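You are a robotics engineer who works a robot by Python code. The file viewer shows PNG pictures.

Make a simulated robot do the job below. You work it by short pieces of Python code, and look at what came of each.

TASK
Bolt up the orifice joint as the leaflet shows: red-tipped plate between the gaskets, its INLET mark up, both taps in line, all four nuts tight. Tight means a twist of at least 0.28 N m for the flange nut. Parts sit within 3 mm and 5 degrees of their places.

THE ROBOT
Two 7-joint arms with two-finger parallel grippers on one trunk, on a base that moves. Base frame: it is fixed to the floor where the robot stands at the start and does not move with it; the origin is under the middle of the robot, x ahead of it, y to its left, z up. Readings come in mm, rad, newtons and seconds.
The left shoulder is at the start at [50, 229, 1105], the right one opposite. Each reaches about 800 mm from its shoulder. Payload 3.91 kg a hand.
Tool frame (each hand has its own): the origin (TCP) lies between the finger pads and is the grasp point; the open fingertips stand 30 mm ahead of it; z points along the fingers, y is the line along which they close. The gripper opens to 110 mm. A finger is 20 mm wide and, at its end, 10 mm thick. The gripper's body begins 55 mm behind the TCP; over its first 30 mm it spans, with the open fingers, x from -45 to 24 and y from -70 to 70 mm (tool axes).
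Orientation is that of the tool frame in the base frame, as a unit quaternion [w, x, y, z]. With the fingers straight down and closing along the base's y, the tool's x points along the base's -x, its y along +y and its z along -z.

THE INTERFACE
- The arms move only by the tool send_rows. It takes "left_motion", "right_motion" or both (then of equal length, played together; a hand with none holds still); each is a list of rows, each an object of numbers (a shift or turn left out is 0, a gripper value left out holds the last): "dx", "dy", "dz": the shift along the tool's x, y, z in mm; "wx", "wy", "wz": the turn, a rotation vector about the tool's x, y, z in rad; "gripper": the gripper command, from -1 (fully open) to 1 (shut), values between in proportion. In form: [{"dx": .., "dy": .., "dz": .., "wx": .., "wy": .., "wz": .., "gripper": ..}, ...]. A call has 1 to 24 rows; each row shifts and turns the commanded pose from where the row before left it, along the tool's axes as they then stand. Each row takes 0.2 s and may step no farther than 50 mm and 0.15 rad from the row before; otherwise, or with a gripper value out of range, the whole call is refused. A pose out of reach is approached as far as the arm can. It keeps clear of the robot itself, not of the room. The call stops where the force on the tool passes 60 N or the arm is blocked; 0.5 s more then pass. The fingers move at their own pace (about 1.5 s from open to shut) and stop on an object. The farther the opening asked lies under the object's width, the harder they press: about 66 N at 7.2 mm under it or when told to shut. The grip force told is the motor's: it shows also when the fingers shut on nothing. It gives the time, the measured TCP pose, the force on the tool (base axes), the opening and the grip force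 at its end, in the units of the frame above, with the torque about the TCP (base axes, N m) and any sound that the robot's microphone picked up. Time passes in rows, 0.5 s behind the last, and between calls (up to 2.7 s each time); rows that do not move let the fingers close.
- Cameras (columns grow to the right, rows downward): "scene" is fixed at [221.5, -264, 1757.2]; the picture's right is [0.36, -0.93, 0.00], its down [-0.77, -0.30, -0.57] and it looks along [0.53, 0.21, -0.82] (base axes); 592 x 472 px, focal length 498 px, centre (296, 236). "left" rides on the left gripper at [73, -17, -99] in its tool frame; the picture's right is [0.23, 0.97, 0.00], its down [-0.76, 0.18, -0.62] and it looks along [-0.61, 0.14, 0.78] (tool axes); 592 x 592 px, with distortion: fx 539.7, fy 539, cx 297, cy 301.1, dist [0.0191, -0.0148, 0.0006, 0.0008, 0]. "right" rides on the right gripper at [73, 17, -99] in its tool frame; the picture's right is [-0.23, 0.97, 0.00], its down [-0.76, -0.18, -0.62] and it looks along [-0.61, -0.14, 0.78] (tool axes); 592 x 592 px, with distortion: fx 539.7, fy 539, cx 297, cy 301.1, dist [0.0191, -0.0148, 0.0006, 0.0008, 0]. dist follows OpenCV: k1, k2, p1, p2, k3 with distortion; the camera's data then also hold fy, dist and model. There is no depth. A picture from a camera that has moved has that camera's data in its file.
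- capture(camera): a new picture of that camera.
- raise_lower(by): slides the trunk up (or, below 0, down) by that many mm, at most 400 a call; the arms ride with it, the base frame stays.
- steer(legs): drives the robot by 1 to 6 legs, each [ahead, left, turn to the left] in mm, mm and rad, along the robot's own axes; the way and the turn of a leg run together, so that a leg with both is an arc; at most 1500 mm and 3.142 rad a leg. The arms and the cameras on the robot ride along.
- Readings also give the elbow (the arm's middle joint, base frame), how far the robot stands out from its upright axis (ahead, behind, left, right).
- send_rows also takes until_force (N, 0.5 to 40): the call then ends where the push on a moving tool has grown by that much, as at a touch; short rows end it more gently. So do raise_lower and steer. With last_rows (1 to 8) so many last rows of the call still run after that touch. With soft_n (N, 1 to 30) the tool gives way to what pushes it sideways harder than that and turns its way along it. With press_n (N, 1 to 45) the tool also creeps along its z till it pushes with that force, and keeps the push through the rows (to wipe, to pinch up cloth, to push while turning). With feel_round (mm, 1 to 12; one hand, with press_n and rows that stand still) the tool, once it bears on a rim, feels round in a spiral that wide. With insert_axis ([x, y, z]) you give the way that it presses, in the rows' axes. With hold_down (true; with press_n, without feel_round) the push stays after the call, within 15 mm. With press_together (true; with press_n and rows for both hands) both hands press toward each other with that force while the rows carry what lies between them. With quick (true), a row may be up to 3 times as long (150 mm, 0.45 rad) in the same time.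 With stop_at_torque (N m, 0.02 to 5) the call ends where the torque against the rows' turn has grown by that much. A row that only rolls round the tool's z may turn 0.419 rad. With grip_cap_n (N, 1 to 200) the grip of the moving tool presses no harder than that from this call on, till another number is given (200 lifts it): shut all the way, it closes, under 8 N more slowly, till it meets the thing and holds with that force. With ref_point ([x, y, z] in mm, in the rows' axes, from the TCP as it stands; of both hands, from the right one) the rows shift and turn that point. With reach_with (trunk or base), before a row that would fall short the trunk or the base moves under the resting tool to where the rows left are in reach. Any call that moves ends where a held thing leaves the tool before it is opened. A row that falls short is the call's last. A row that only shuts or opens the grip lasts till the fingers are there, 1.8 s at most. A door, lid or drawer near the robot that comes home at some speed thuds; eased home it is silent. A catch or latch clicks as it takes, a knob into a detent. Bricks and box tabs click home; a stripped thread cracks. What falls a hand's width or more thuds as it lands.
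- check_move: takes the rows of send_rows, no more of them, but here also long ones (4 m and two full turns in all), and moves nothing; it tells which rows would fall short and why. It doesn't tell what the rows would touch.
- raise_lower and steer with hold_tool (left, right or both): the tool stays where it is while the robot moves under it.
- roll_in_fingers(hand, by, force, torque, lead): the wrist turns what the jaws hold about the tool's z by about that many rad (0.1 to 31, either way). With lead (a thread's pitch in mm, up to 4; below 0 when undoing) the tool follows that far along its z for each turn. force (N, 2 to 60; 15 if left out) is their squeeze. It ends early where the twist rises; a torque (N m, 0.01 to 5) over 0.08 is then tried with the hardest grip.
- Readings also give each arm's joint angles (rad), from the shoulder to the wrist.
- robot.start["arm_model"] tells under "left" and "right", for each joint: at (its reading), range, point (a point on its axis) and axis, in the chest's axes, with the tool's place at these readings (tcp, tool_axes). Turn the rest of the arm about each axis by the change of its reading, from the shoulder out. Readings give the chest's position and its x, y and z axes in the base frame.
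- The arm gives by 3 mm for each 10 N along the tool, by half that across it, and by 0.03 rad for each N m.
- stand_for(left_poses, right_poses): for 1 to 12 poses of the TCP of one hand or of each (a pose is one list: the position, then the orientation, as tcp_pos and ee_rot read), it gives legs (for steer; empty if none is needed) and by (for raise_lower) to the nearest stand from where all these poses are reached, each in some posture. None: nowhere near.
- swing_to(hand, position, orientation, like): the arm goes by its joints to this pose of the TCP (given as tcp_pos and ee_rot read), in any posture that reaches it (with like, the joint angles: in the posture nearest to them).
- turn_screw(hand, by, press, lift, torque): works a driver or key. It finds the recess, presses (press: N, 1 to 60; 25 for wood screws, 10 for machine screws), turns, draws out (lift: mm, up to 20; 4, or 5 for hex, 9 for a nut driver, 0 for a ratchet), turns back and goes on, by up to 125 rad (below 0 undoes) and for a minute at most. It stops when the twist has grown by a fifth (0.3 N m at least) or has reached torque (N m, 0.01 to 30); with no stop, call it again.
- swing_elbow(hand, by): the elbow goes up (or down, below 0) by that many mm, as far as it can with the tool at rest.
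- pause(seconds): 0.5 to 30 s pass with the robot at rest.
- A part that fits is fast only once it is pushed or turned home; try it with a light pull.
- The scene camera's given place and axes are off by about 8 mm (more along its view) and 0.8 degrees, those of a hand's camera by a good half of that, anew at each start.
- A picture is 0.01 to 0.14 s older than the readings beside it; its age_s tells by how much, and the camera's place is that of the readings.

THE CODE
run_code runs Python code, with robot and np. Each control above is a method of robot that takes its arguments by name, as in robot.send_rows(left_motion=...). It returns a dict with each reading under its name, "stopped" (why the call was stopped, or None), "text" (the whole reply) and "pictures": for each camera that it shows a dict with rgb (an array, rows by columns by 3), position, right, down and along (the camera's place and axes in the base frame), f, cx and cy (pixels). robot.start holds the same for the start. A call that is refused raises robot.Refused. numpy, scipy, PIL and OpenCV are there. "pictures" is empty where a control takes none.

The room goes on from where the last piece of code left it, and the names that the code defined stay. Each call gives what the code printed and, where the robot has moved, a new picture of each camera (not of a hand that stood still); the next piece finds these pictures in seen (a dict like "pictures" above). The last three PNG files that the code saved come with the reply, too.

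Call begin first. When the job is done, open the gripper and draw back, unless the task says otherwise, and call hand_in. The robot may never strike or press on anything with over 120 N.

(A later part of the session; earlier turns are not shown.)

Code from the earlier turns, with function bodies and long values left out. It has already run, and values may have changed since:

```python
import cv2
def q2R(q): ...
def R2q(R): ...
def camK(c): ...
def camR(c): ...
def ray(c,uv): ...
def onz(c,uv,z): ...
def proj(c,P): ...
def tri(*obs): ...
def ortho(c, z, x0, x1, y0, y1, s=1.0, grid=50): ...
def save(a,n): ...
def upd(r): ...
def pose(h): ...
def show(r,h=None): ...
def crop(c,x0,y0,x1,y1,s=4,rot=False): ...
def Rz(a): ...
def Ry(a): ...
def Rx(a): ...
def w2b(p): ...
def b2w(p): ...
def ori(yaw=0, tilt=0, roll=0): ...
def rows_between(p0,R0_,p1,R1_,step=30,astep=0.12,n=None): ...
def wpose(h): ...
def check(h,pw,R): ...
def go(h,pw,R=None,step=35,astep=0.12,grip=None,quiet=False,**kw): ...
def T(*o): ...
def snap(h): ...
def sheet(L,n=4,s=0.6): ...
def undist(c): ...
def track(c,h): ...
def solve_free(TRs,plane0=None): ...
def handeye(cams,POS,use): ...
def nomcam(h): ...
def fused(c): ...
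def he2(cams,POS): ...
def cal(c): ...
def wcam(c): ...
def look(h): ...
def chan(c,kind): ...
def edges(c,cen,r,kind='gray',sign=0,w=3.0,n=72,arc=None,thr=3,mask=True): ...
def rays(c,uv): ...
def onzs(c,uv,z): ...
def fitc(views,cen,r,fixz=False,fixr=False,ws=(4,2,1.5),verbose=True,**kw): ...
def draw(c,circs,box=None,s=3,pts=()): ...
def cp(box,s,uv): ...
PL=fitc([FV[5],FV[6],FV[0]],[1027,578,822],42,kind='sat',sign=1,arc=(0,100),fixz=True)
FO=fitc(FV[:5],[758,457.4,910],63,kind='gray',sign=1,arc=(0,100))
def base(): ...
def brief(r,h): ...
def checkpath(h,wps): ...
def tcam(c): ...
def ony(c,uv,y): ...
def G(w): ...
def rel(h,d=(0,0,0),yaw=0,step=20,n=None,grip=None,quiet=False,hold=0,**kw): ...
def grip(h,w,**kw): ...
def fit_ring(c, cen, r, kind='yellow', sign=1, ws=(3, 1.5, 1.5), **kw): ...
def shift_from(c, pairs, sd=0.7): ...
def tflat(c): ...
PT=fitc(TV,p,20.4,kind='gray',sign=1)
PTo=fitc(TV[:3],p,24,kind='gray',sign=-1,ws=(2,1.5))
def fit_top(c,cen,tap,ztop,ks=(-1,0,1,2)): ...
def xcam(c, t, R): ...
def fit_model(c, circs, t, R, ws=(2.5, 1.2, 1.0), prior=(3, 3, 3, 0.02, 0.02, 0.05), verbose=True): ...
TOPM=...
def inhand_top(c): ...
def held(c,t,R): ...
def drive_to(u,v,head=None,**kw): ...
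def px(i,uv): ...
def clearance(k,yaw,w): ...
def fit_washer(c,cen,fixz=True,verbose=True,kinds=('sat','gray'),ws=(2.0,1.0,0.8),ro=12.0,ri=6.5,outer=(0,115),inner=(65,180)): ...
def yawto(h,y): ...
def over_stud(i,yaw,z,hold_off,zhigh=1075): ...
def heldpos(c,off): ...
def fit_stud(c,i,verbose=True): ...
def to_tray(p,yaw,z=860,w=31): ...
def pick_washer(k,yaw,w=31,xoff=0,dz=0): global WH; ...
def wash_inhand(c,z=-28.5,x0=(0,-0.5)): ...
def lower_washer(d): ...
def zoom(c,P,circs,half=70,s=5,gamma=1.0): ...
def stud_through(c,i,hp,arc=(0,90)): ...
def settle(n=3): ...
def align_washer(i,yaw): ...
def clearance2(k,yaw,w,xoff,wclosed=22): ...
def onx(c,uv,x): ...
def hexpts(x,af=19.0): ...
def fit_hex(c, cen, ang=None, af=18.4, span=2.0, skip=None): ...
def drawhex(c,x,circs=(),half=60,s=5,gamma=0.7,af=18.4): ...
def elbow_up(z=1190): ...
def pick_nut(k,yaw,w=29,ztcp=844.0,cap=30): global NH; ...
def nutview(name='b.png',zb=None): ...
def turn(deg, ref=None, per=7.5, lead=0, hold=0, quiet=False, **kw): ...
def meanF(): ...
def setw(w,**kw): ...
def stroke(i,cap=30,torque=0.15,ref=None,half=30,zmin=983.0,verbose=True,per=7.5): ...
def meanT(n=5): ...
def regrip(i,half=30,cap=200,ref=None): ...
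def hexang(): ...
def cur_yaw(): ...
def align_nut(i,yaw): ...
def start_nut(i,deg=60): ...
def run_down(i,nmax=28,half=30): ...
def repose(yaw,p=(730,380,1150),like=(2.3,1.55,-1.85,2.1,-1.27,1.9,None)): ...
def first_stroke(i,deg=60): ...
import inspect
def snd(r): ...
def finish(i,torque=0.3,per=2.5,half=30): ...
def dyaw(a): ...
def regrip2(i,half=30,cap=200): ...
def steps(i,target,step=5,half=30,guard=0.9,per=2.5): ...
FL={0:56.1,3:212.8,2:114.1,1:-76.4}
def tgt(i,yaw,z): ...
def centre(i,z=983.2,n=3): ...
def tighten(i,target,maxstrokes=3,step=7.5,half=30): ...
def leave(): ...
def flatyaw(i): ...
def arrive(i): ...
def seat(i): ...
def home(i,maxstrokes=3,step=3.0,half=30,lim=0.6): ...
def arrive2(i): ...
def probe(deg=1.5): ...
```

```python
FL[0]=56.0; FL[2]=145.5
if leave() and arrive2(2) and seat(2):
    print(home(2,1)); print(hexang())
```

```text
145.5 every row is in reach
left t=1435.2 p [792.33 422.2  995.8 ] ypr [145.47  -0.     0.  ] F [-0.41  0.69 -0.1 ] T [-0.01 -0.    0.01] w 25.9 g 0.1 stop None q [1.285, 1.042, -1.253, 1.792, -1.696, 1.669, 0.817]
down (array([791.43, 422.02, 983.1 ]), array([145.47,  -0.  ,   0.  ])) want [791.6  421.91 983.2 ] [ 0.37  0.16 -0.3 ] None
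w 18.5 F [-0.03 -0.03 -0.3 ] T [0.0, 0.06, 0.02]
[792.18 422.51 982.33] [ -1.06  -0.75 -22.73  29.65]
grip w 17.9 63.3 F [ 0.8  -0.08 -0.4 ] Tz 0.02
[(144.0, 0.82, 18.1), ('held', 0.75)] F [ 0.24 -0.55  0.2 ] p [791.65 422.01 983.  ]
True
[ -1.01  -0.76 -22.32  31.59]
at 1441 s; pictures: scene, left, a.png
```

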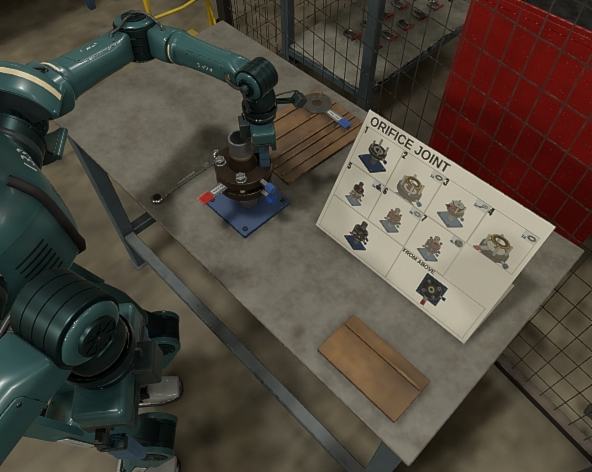

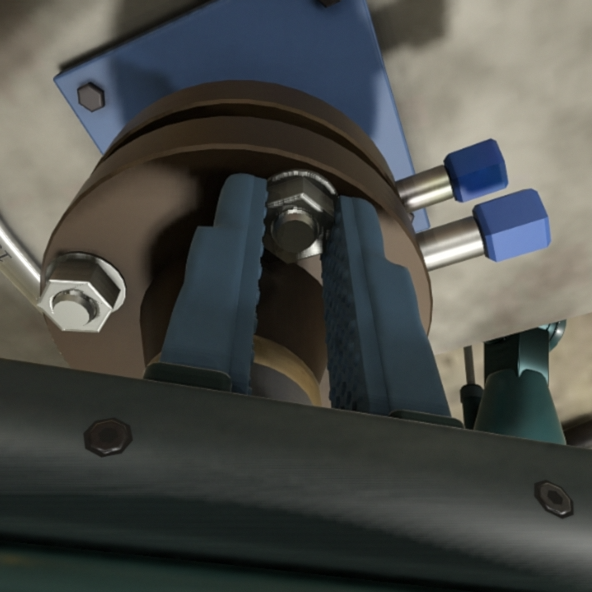

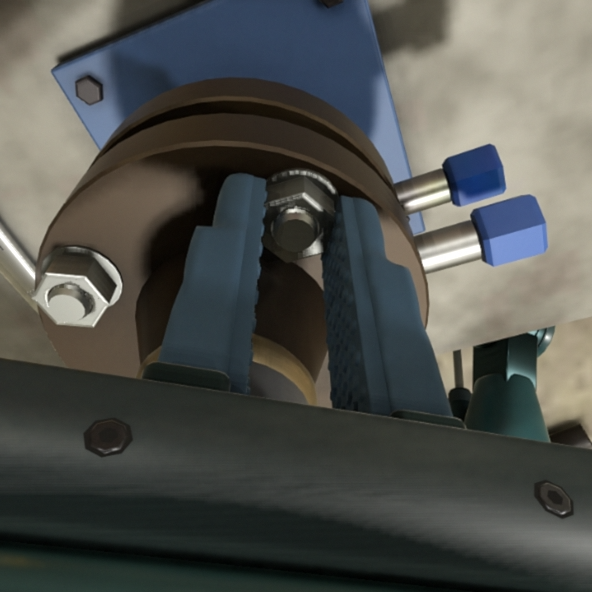

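```python
FL[1]=-61.2
if leave() and arrive2(1) and seat(1):
    print(home(1,1)); print(hexang())
```

```text
-61.2 every row is in reach
left t=1453.6 p [725.42 492.71 996.5 ] ypr [-61.28   0.25   0.23] F [ 0.46  0.2  -0.3 ] T [ 0.   -0.03 -0.02] w 26.1 g 0.1 stop None q [1.18, 1.316, -1.185, 2.176, -1.653, 1.628, -2.676]
down (array([724.94, 492.06, 984.2 ]), array([-61.28,  -0.16,   0.01])) want [724.01 492.89 983.2 ] [-0.45  0.78 -0.4 ] None
w 18.4 F [-1.96 -1.74  0.05] T [-0.01, 0.03, 0.01]
[723.97 492.3  984.17] [ -0.3    0.06 -24.57  31.47]
grip w 17.9 59.8 F [-2.83 -1.03 -0.2 ] Tz 0.04
[(-62.4, 0.86, 18.2), ('held', 0.82)] F [-2.84 -2.23  1.8 ] p [723.16 492.14 983.7 ]
True
[ -0.91  -0.07 -23.58  32.88]
at 1459 s; pictures: scene, left, a.png
```

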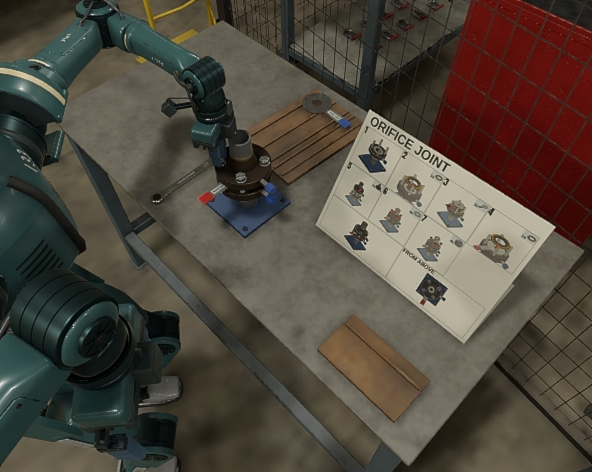

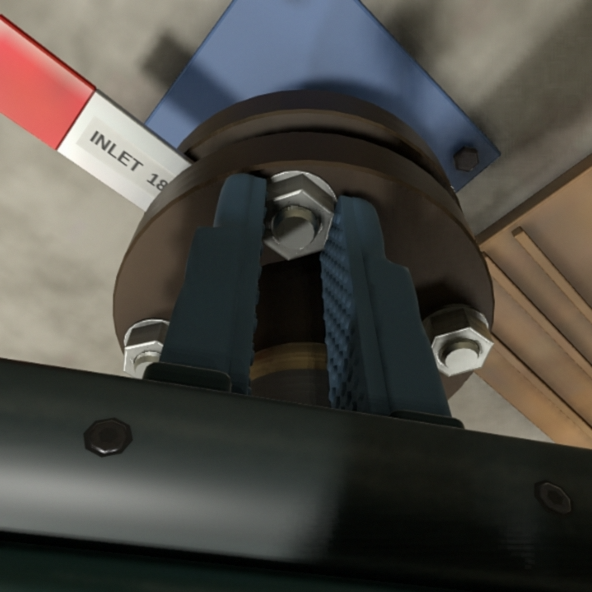

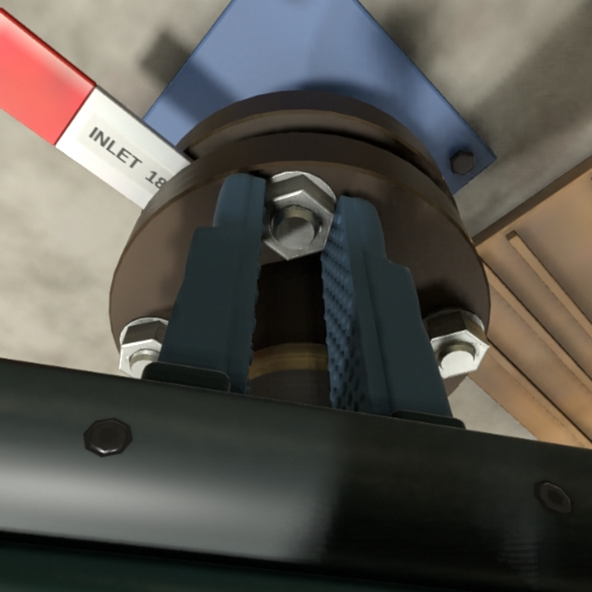

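```python
leave()
go('left',[705,470,1100],ori(0),quiet=True); setw(110); settle()
c=look('left'); CF1=c; print(c['tcp'],c['position']); save(c['rgb'],'a.png')
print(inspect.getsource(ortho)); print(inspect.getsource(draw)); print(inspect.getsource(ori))
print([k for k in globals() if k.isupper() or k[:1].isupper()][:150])
```

```text
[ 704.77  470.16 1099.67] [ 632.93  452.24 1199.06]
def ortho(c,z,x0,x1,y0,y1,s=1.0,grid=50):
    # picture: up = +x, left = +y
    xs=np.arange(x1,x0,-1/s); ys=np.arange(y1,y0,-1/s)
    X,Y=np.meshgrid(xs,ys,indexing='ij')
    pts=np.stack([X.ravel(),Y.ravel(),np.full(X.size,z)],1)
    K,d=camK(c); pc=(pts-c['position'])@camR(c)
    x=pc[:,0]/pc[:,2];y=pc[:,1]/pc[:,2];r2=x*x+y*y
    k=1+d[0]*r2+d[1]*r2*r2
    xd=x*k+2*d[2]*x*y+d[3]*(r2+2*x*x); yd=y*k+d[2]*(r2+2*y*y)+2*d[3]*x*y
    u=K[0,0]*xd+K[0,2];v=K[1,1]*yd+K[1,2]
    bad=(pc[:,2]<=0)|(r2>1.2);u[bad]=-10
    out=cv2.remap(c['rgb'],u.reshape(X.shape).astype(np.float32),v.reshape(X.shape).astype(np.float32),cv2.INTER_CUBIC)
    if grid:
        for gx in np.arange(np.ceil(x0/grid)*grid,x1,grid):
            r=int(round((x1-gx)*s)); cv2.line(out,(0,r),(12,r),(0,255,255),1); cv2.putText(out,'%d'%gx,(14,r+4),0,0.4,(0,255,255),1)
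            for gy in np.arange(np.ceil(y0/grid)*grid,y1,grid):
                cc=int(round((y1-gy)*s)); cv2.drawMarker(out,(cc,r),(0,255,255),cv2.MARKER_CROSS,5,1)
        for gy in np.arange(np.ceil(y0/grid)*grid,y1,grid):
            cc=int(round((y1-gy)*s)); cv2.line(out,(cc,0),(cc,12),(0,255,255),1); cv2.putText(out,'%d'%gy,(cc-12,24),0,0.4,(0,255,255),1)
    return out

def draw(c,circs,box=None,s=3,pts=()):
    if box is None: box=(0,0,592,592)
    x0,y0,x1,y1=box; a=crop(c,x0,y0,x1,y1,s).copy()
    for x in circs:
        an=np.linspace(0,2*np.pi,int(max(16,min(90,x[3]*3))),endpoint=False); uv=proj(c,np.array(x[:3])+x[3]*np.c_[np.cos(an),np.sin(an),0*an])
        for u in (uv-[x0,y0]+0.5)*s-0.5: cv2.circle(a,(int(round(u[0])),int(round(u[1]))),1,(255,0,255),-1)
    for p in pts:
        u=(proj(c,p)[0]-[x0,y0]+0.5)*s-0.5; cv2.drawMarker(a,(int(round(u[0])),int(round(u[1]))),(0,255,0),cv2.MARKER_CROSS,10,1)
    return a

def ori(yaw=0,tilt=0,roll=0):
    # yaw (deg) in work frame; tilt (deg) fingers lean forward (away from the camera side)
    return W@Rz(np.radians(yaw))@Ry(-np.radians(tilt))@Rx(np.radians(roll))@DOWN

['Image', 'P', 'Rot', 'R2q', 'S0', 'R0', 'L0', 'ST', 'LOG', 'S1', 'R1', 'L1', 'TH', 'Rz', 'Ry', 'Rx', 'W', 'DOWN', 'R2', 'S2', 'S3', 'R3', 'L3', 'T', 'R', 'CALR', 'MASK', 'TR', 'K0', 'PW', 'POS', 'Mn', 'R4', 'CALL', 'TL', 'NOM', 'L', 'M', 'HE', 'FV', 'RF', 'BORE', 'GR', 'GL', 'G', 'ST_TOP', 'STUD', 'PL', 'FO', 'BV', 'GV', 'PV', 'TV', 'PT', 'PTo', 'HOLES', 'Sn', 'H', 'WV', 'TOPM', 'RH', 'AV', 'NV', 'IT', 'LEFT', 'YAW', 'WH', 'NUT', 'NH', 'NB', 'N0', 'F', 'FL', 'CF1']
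at 1467 s; pictures: scene, left, a.png
```

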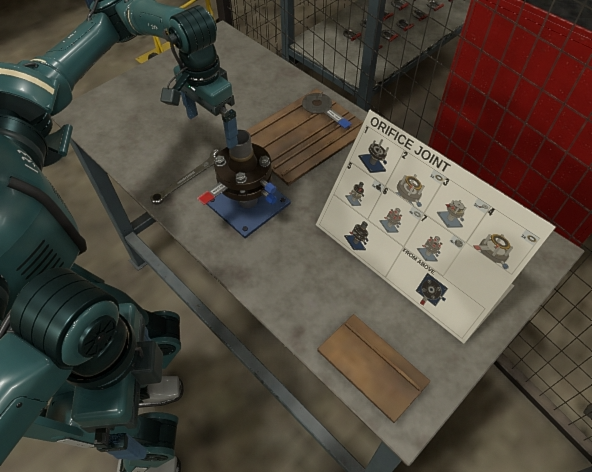

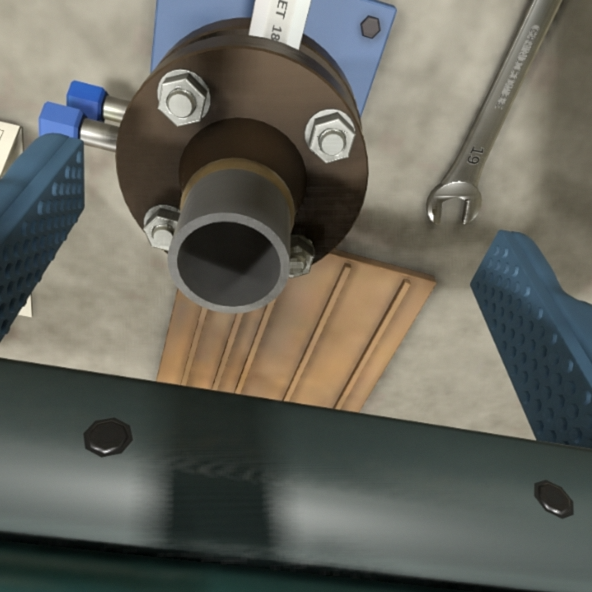

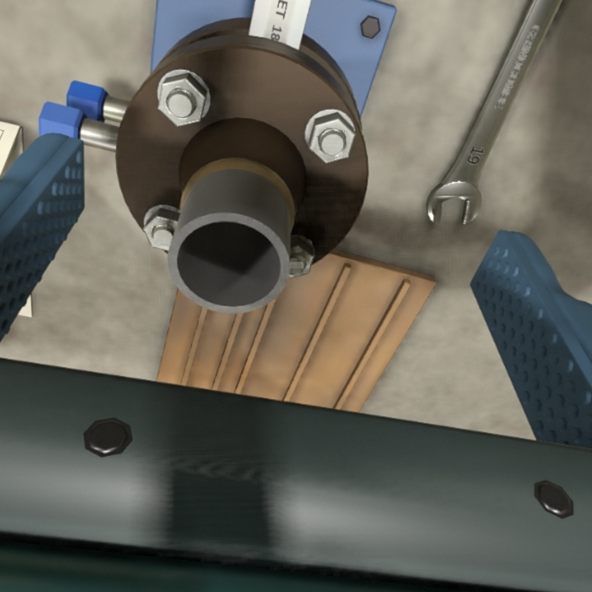

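```python
print(PL,PT,PTo,FO,TOPM if np.size(TOPM)<20 else '')
print(checkpath('left',[([690,470,1110],ori(0,-20))]))
go('left',[690,470,1110],ori(0,-20),quiet=True); settle()
c=look('left'); CF2=c; print(c['tcp'],c['position']); save(c['rgb'],'a.png')
```

```text
Traceback (most recent call last):
  File "code142", line 1, in <module>
    print(PL,PT,PTo,FO,TOPM if np.size(TOPM)<20 else '')
                               ~~~~~~~^^^^^^
ValueError: setting an array element with a sequence. The requested array has an inhomogeneous shape after 2 dimensions. The detected shape was (5, 3) + inhomogeneous part.
at 1467 s; pictures: none, as the robot has not moved
```

```python
for k in ['PL','PT','PTo','FO']: print(k,str(globals()[k])[:300])
t=checkpath('left',[([690,470,1110],ori(0,-20))]); print(t)
if 'every row' in t:
    go('left',[690,470,1110],ori(0,-20),quiet=True); settle()
    c=look('left'); CF2=c; print(c['tcp'],c['position'])
    save(sheet([ortho(c,930,600,850,340,560,3.5,0),ortho(c,948,600,850,340,560,3.5,0)]),'b.png')
```

```text
PL [1029.72  578.58  822.     42.01]
PT [704.88 208.69 898.87  20.41]
PTo [704.89 208.89 898.78  24.18]
FO [758.34 457.54 908.8   63.35]
every row is in reach
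[ 690.08  469.63 1109.46] [ 655.86  453.52 1227.48]
Traceback (most recent call last):
  File "code143", line 6, in <module>
    save(sheet([ortho(c,930,600,850,340,560,3.5,0),ortho(c,948,600,850,340,560,3.5,0)]),'b.png')
         ~~~~~^^^^^^^^^^^^^^^^^^^^^^^^^^^^^^^^^^^^^^^^^^^^^^^^^^^^^^^^^^^^^^^^^^^^^^^^^
  File "code12", line 15, in sheet
    ims=[cv2.resize(c['rgb'],None,fx=s,fy=s,interpolation=cv2.INTER_AREA) for c in L]
                    ~^^^^^^^
IndexError: only integers, slices (`:`), ellipsis (`...`), numpy.newaxis (`None`) and integer or boolean arrays are valid indices
at 1470 s; pictures: scene, left
```

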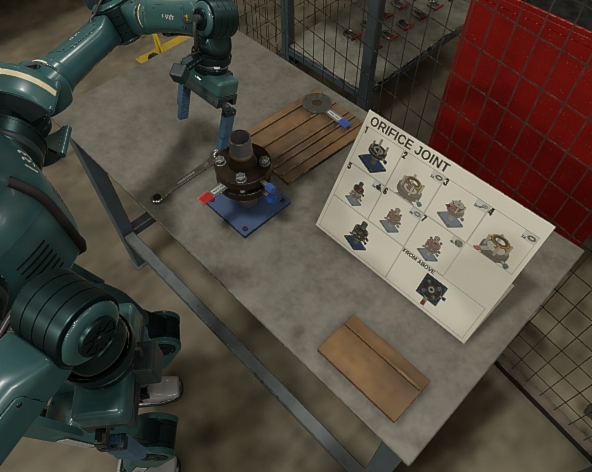

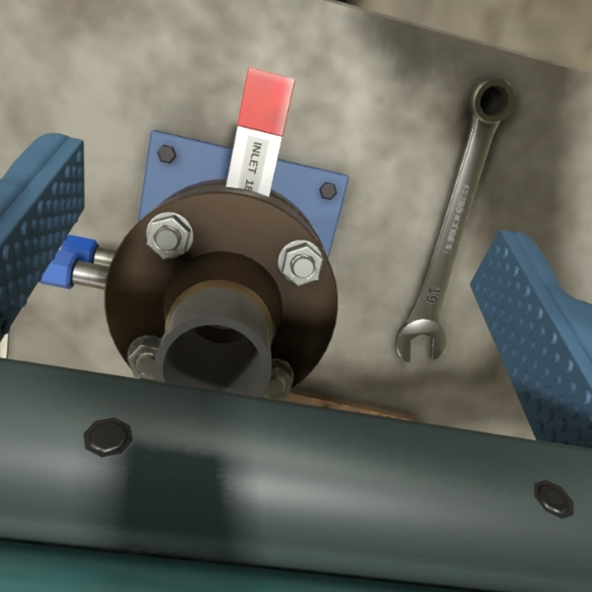

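```python
C0=np.array([757.85,457.45]); a0=np.radians(-0.9)
ex=np.array([np.cos(a0),np.sin(a0)]); ey=np.array([-ex[1],ex[0]])
def ov(z,s=3.5,x0=600,x1=850,y0=330,y1=560):
    o=ortho(CF2,z,x0,x1,y0,y1,s,0).copy()
    f=lambda p:(int(round((y1-p[1])*s)),int(round((x1-p[0])*s)))
    cv2.line(o,f(C0),f(C0-ex*155),(0,255,0),1); cv2.line(o,f(C0),f(C0-ey*125),(0,255,0),1)
    for d in (-5,5):
        e=Rz(np.radians(d))[:2,:2]@ex; cv2.line(o,f(C0-e*70),f(C0-e*155),(255,255,0),1)
    for an in np.linspace(0,2*np.pi,72): cv2.circle(o,f(C0+63.4*np.array([np.cos(an),np.sin(an)])),1,(255,0,255),-1)
    return o
save(np.hstack([ov(921),ov(938)]),'b.png')
```

```text
at 1470 s; pictures: b.png
```

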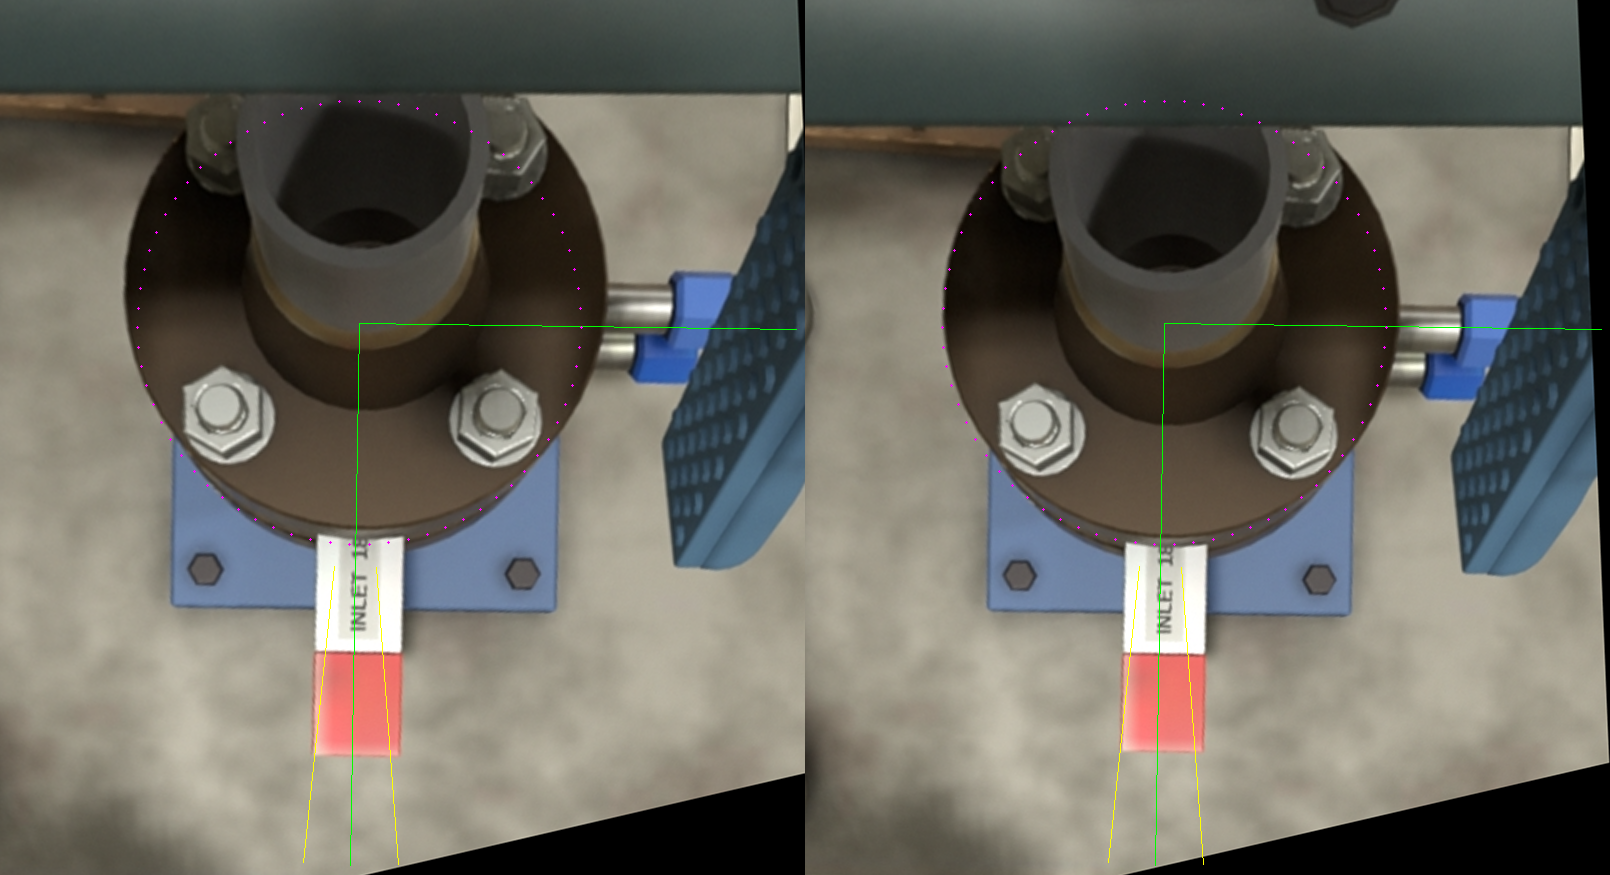

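```python
cands={}
for k,v in list(globals().items()):
    if isinstance(v,dict) and 'rgb' in v: cands[k]=v
    elif isinstance(v,(list,tuple)) and len(v) and all(isinstance(x,dict) and 'rgb' in x for x in v):
        for j,x in enumerate(v): cands[f'{k}[{j}]']=x
sc=[]
for k,v in cands.items():
    a=v['rgb'].astype(int); sc.append((float(((a.min(2)>170)&(a.max(2)-a.min(2)<45)).mean()),k))
sc.sort(reverse=True); print(sc[:8])
ims=[cv2.resize(cands[k]['rgb'],(400,400)) for _,k in sc[:8]]
save(np.vstack([np.hstack(ims[:4]),np.hstack(ims[4:8])]),'a.png')
```

```text
[(0.47418850438276117, 'cams[2]'), (0.47418850438276117, 'CALR[1]'), (0.4137514837472608, 'cams[3]'), (0.4137514837472608, 'CALR[2]'), (0.4085783418553689, 'cams[8]'), (0.4085783418553689, 'CALR[7]'), (0.40417560719503287, 'cams[1]'), (0.40417560719503287, 'CALR[0]')]
at 1470 s; pictures: a.png
```

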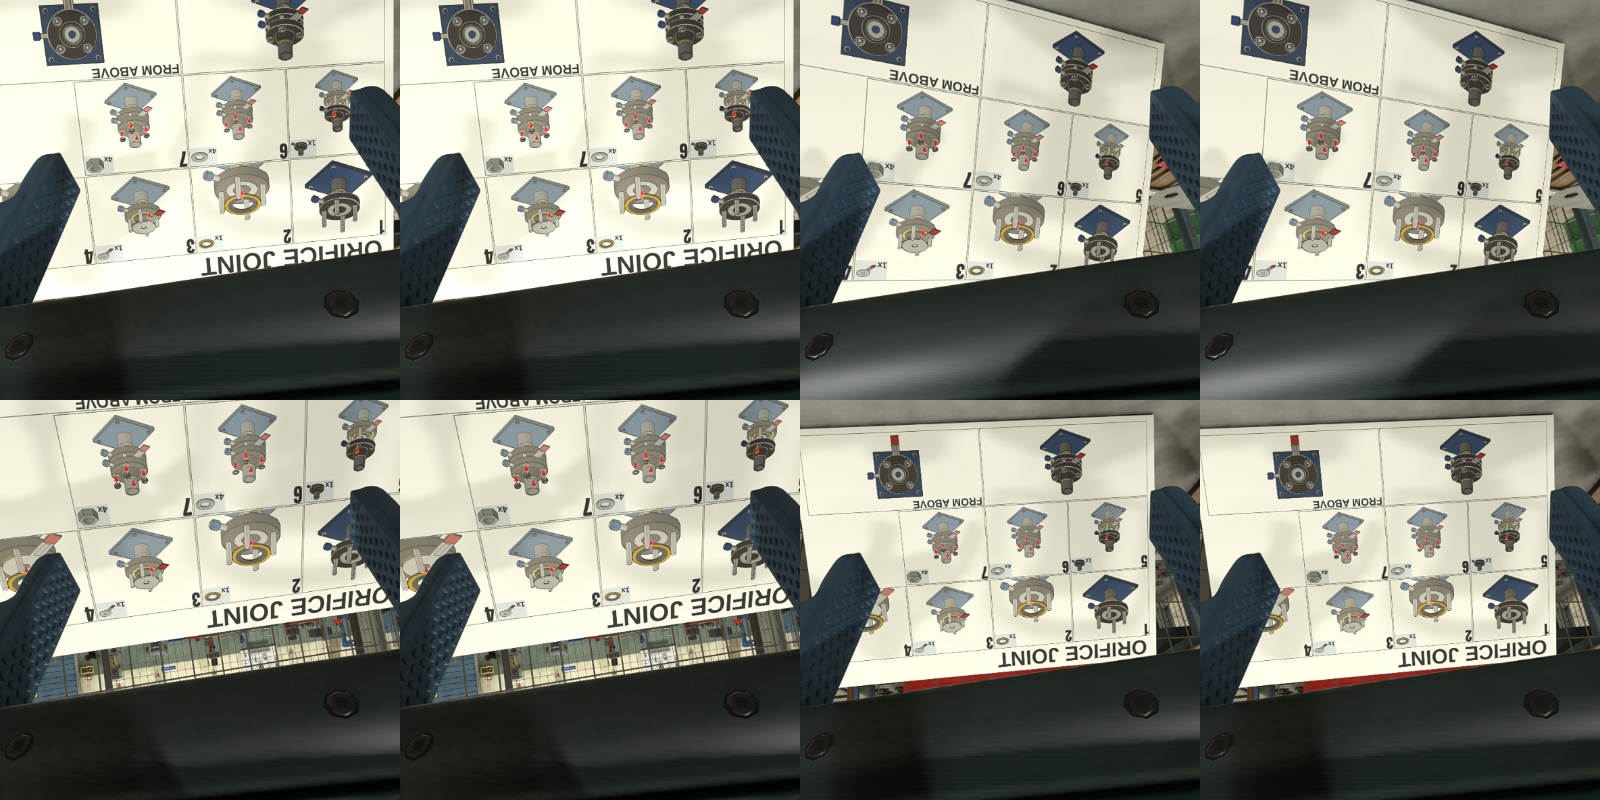

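```python
wp=[([640,560,1160],ori(0,0))]
t=checkpath('left',wp); print(t)
if 'every row' in t: go('left',*wp[0])
r=upd(robot.pause(seconds=3)); print(snd(r),r['left_width'],r['right_width'])
s=robot.capture(camera='scene')['pictures']['scene']
a=np.hstack([robot.start['pictures']['scene']['rgb'],s['rgb']])
save(cv2.resize(a,None,fx=1.5,fy=1.5,interpolation=cv2.INTER_CUBIC),'a.png')
save(cv2.resize(s['rgb'][115:250,180:315],None,fx=6,fy=6,interpolation=cv2.INTER_CUBIC),'b.png')
```

```text
every row is in reach
left t=1471.1 p [ 638.99  561.39 1159.8 ] ypr [ 0.12 -0.14  0.09] F [ 0.48 -0.34 -0.3 ] T [-0.   -0.04 -0.03] w 109.7 g 0.0 stop None q [1.571, 1.466, -0.906, 2.386, -1.051, 2.007, -1.401]
[] 109.7 109.9
at 1474 s; pictures: scene, left, a.png, b.png
```

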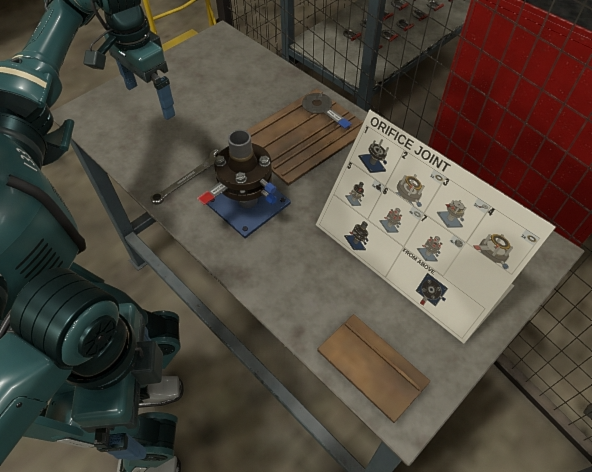

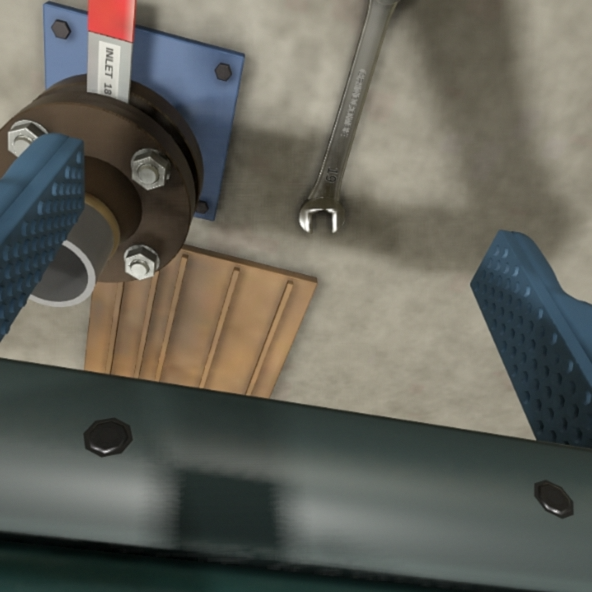

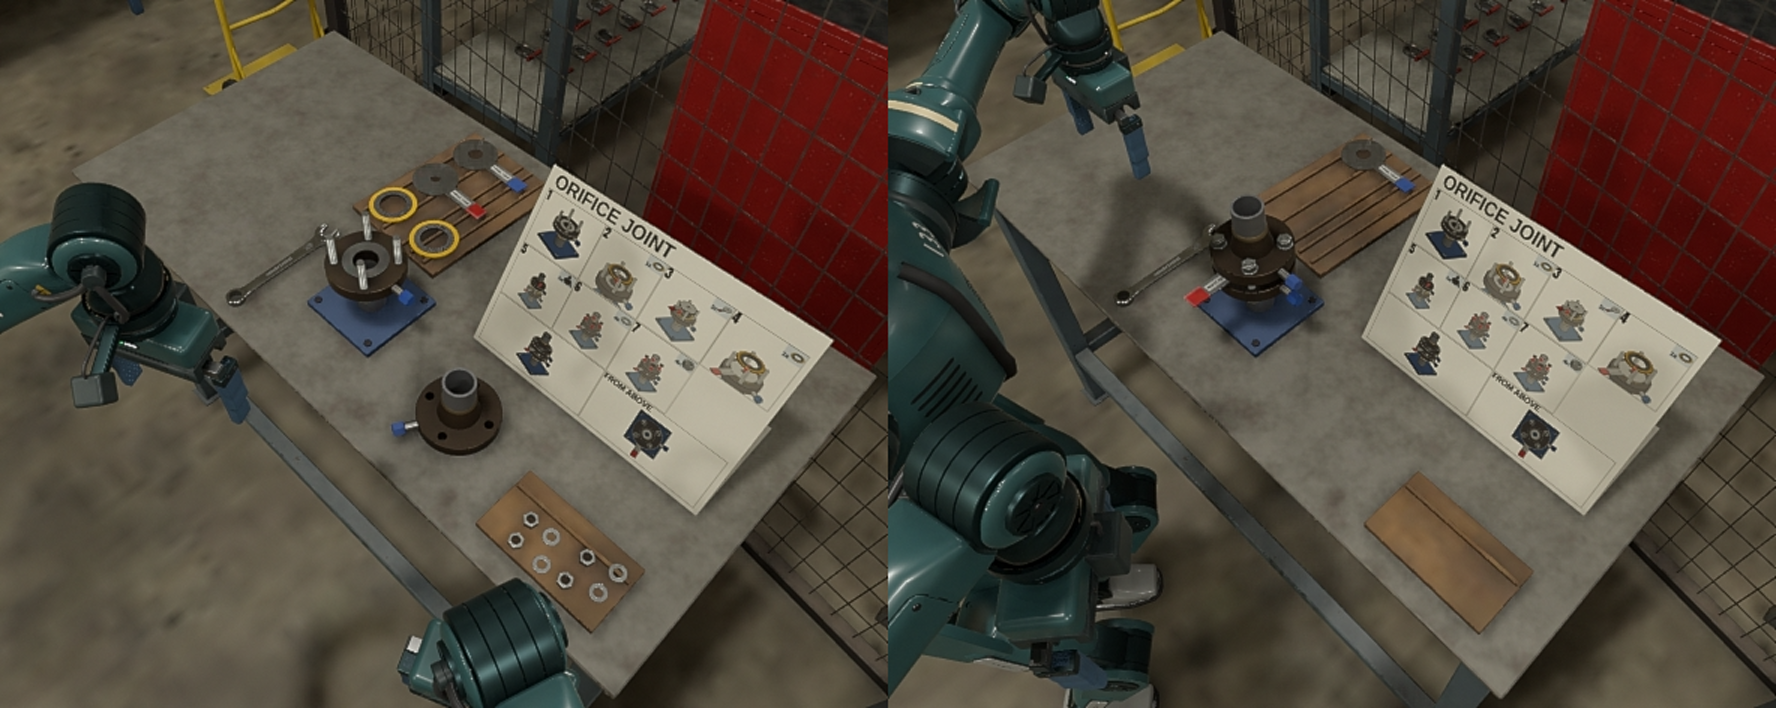

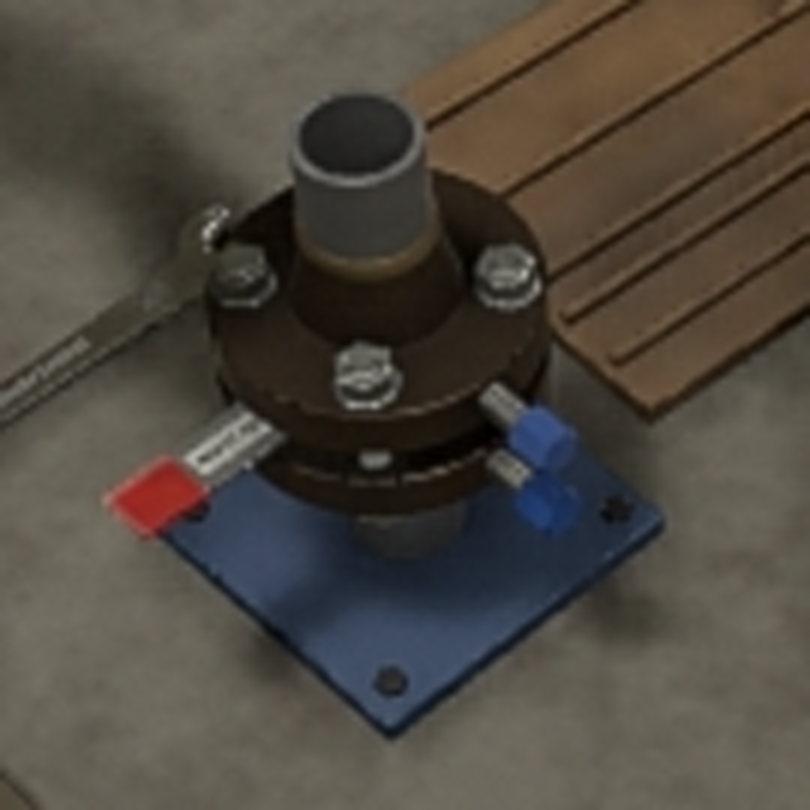

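Request:
hand_in()

```text
Handed in.
```

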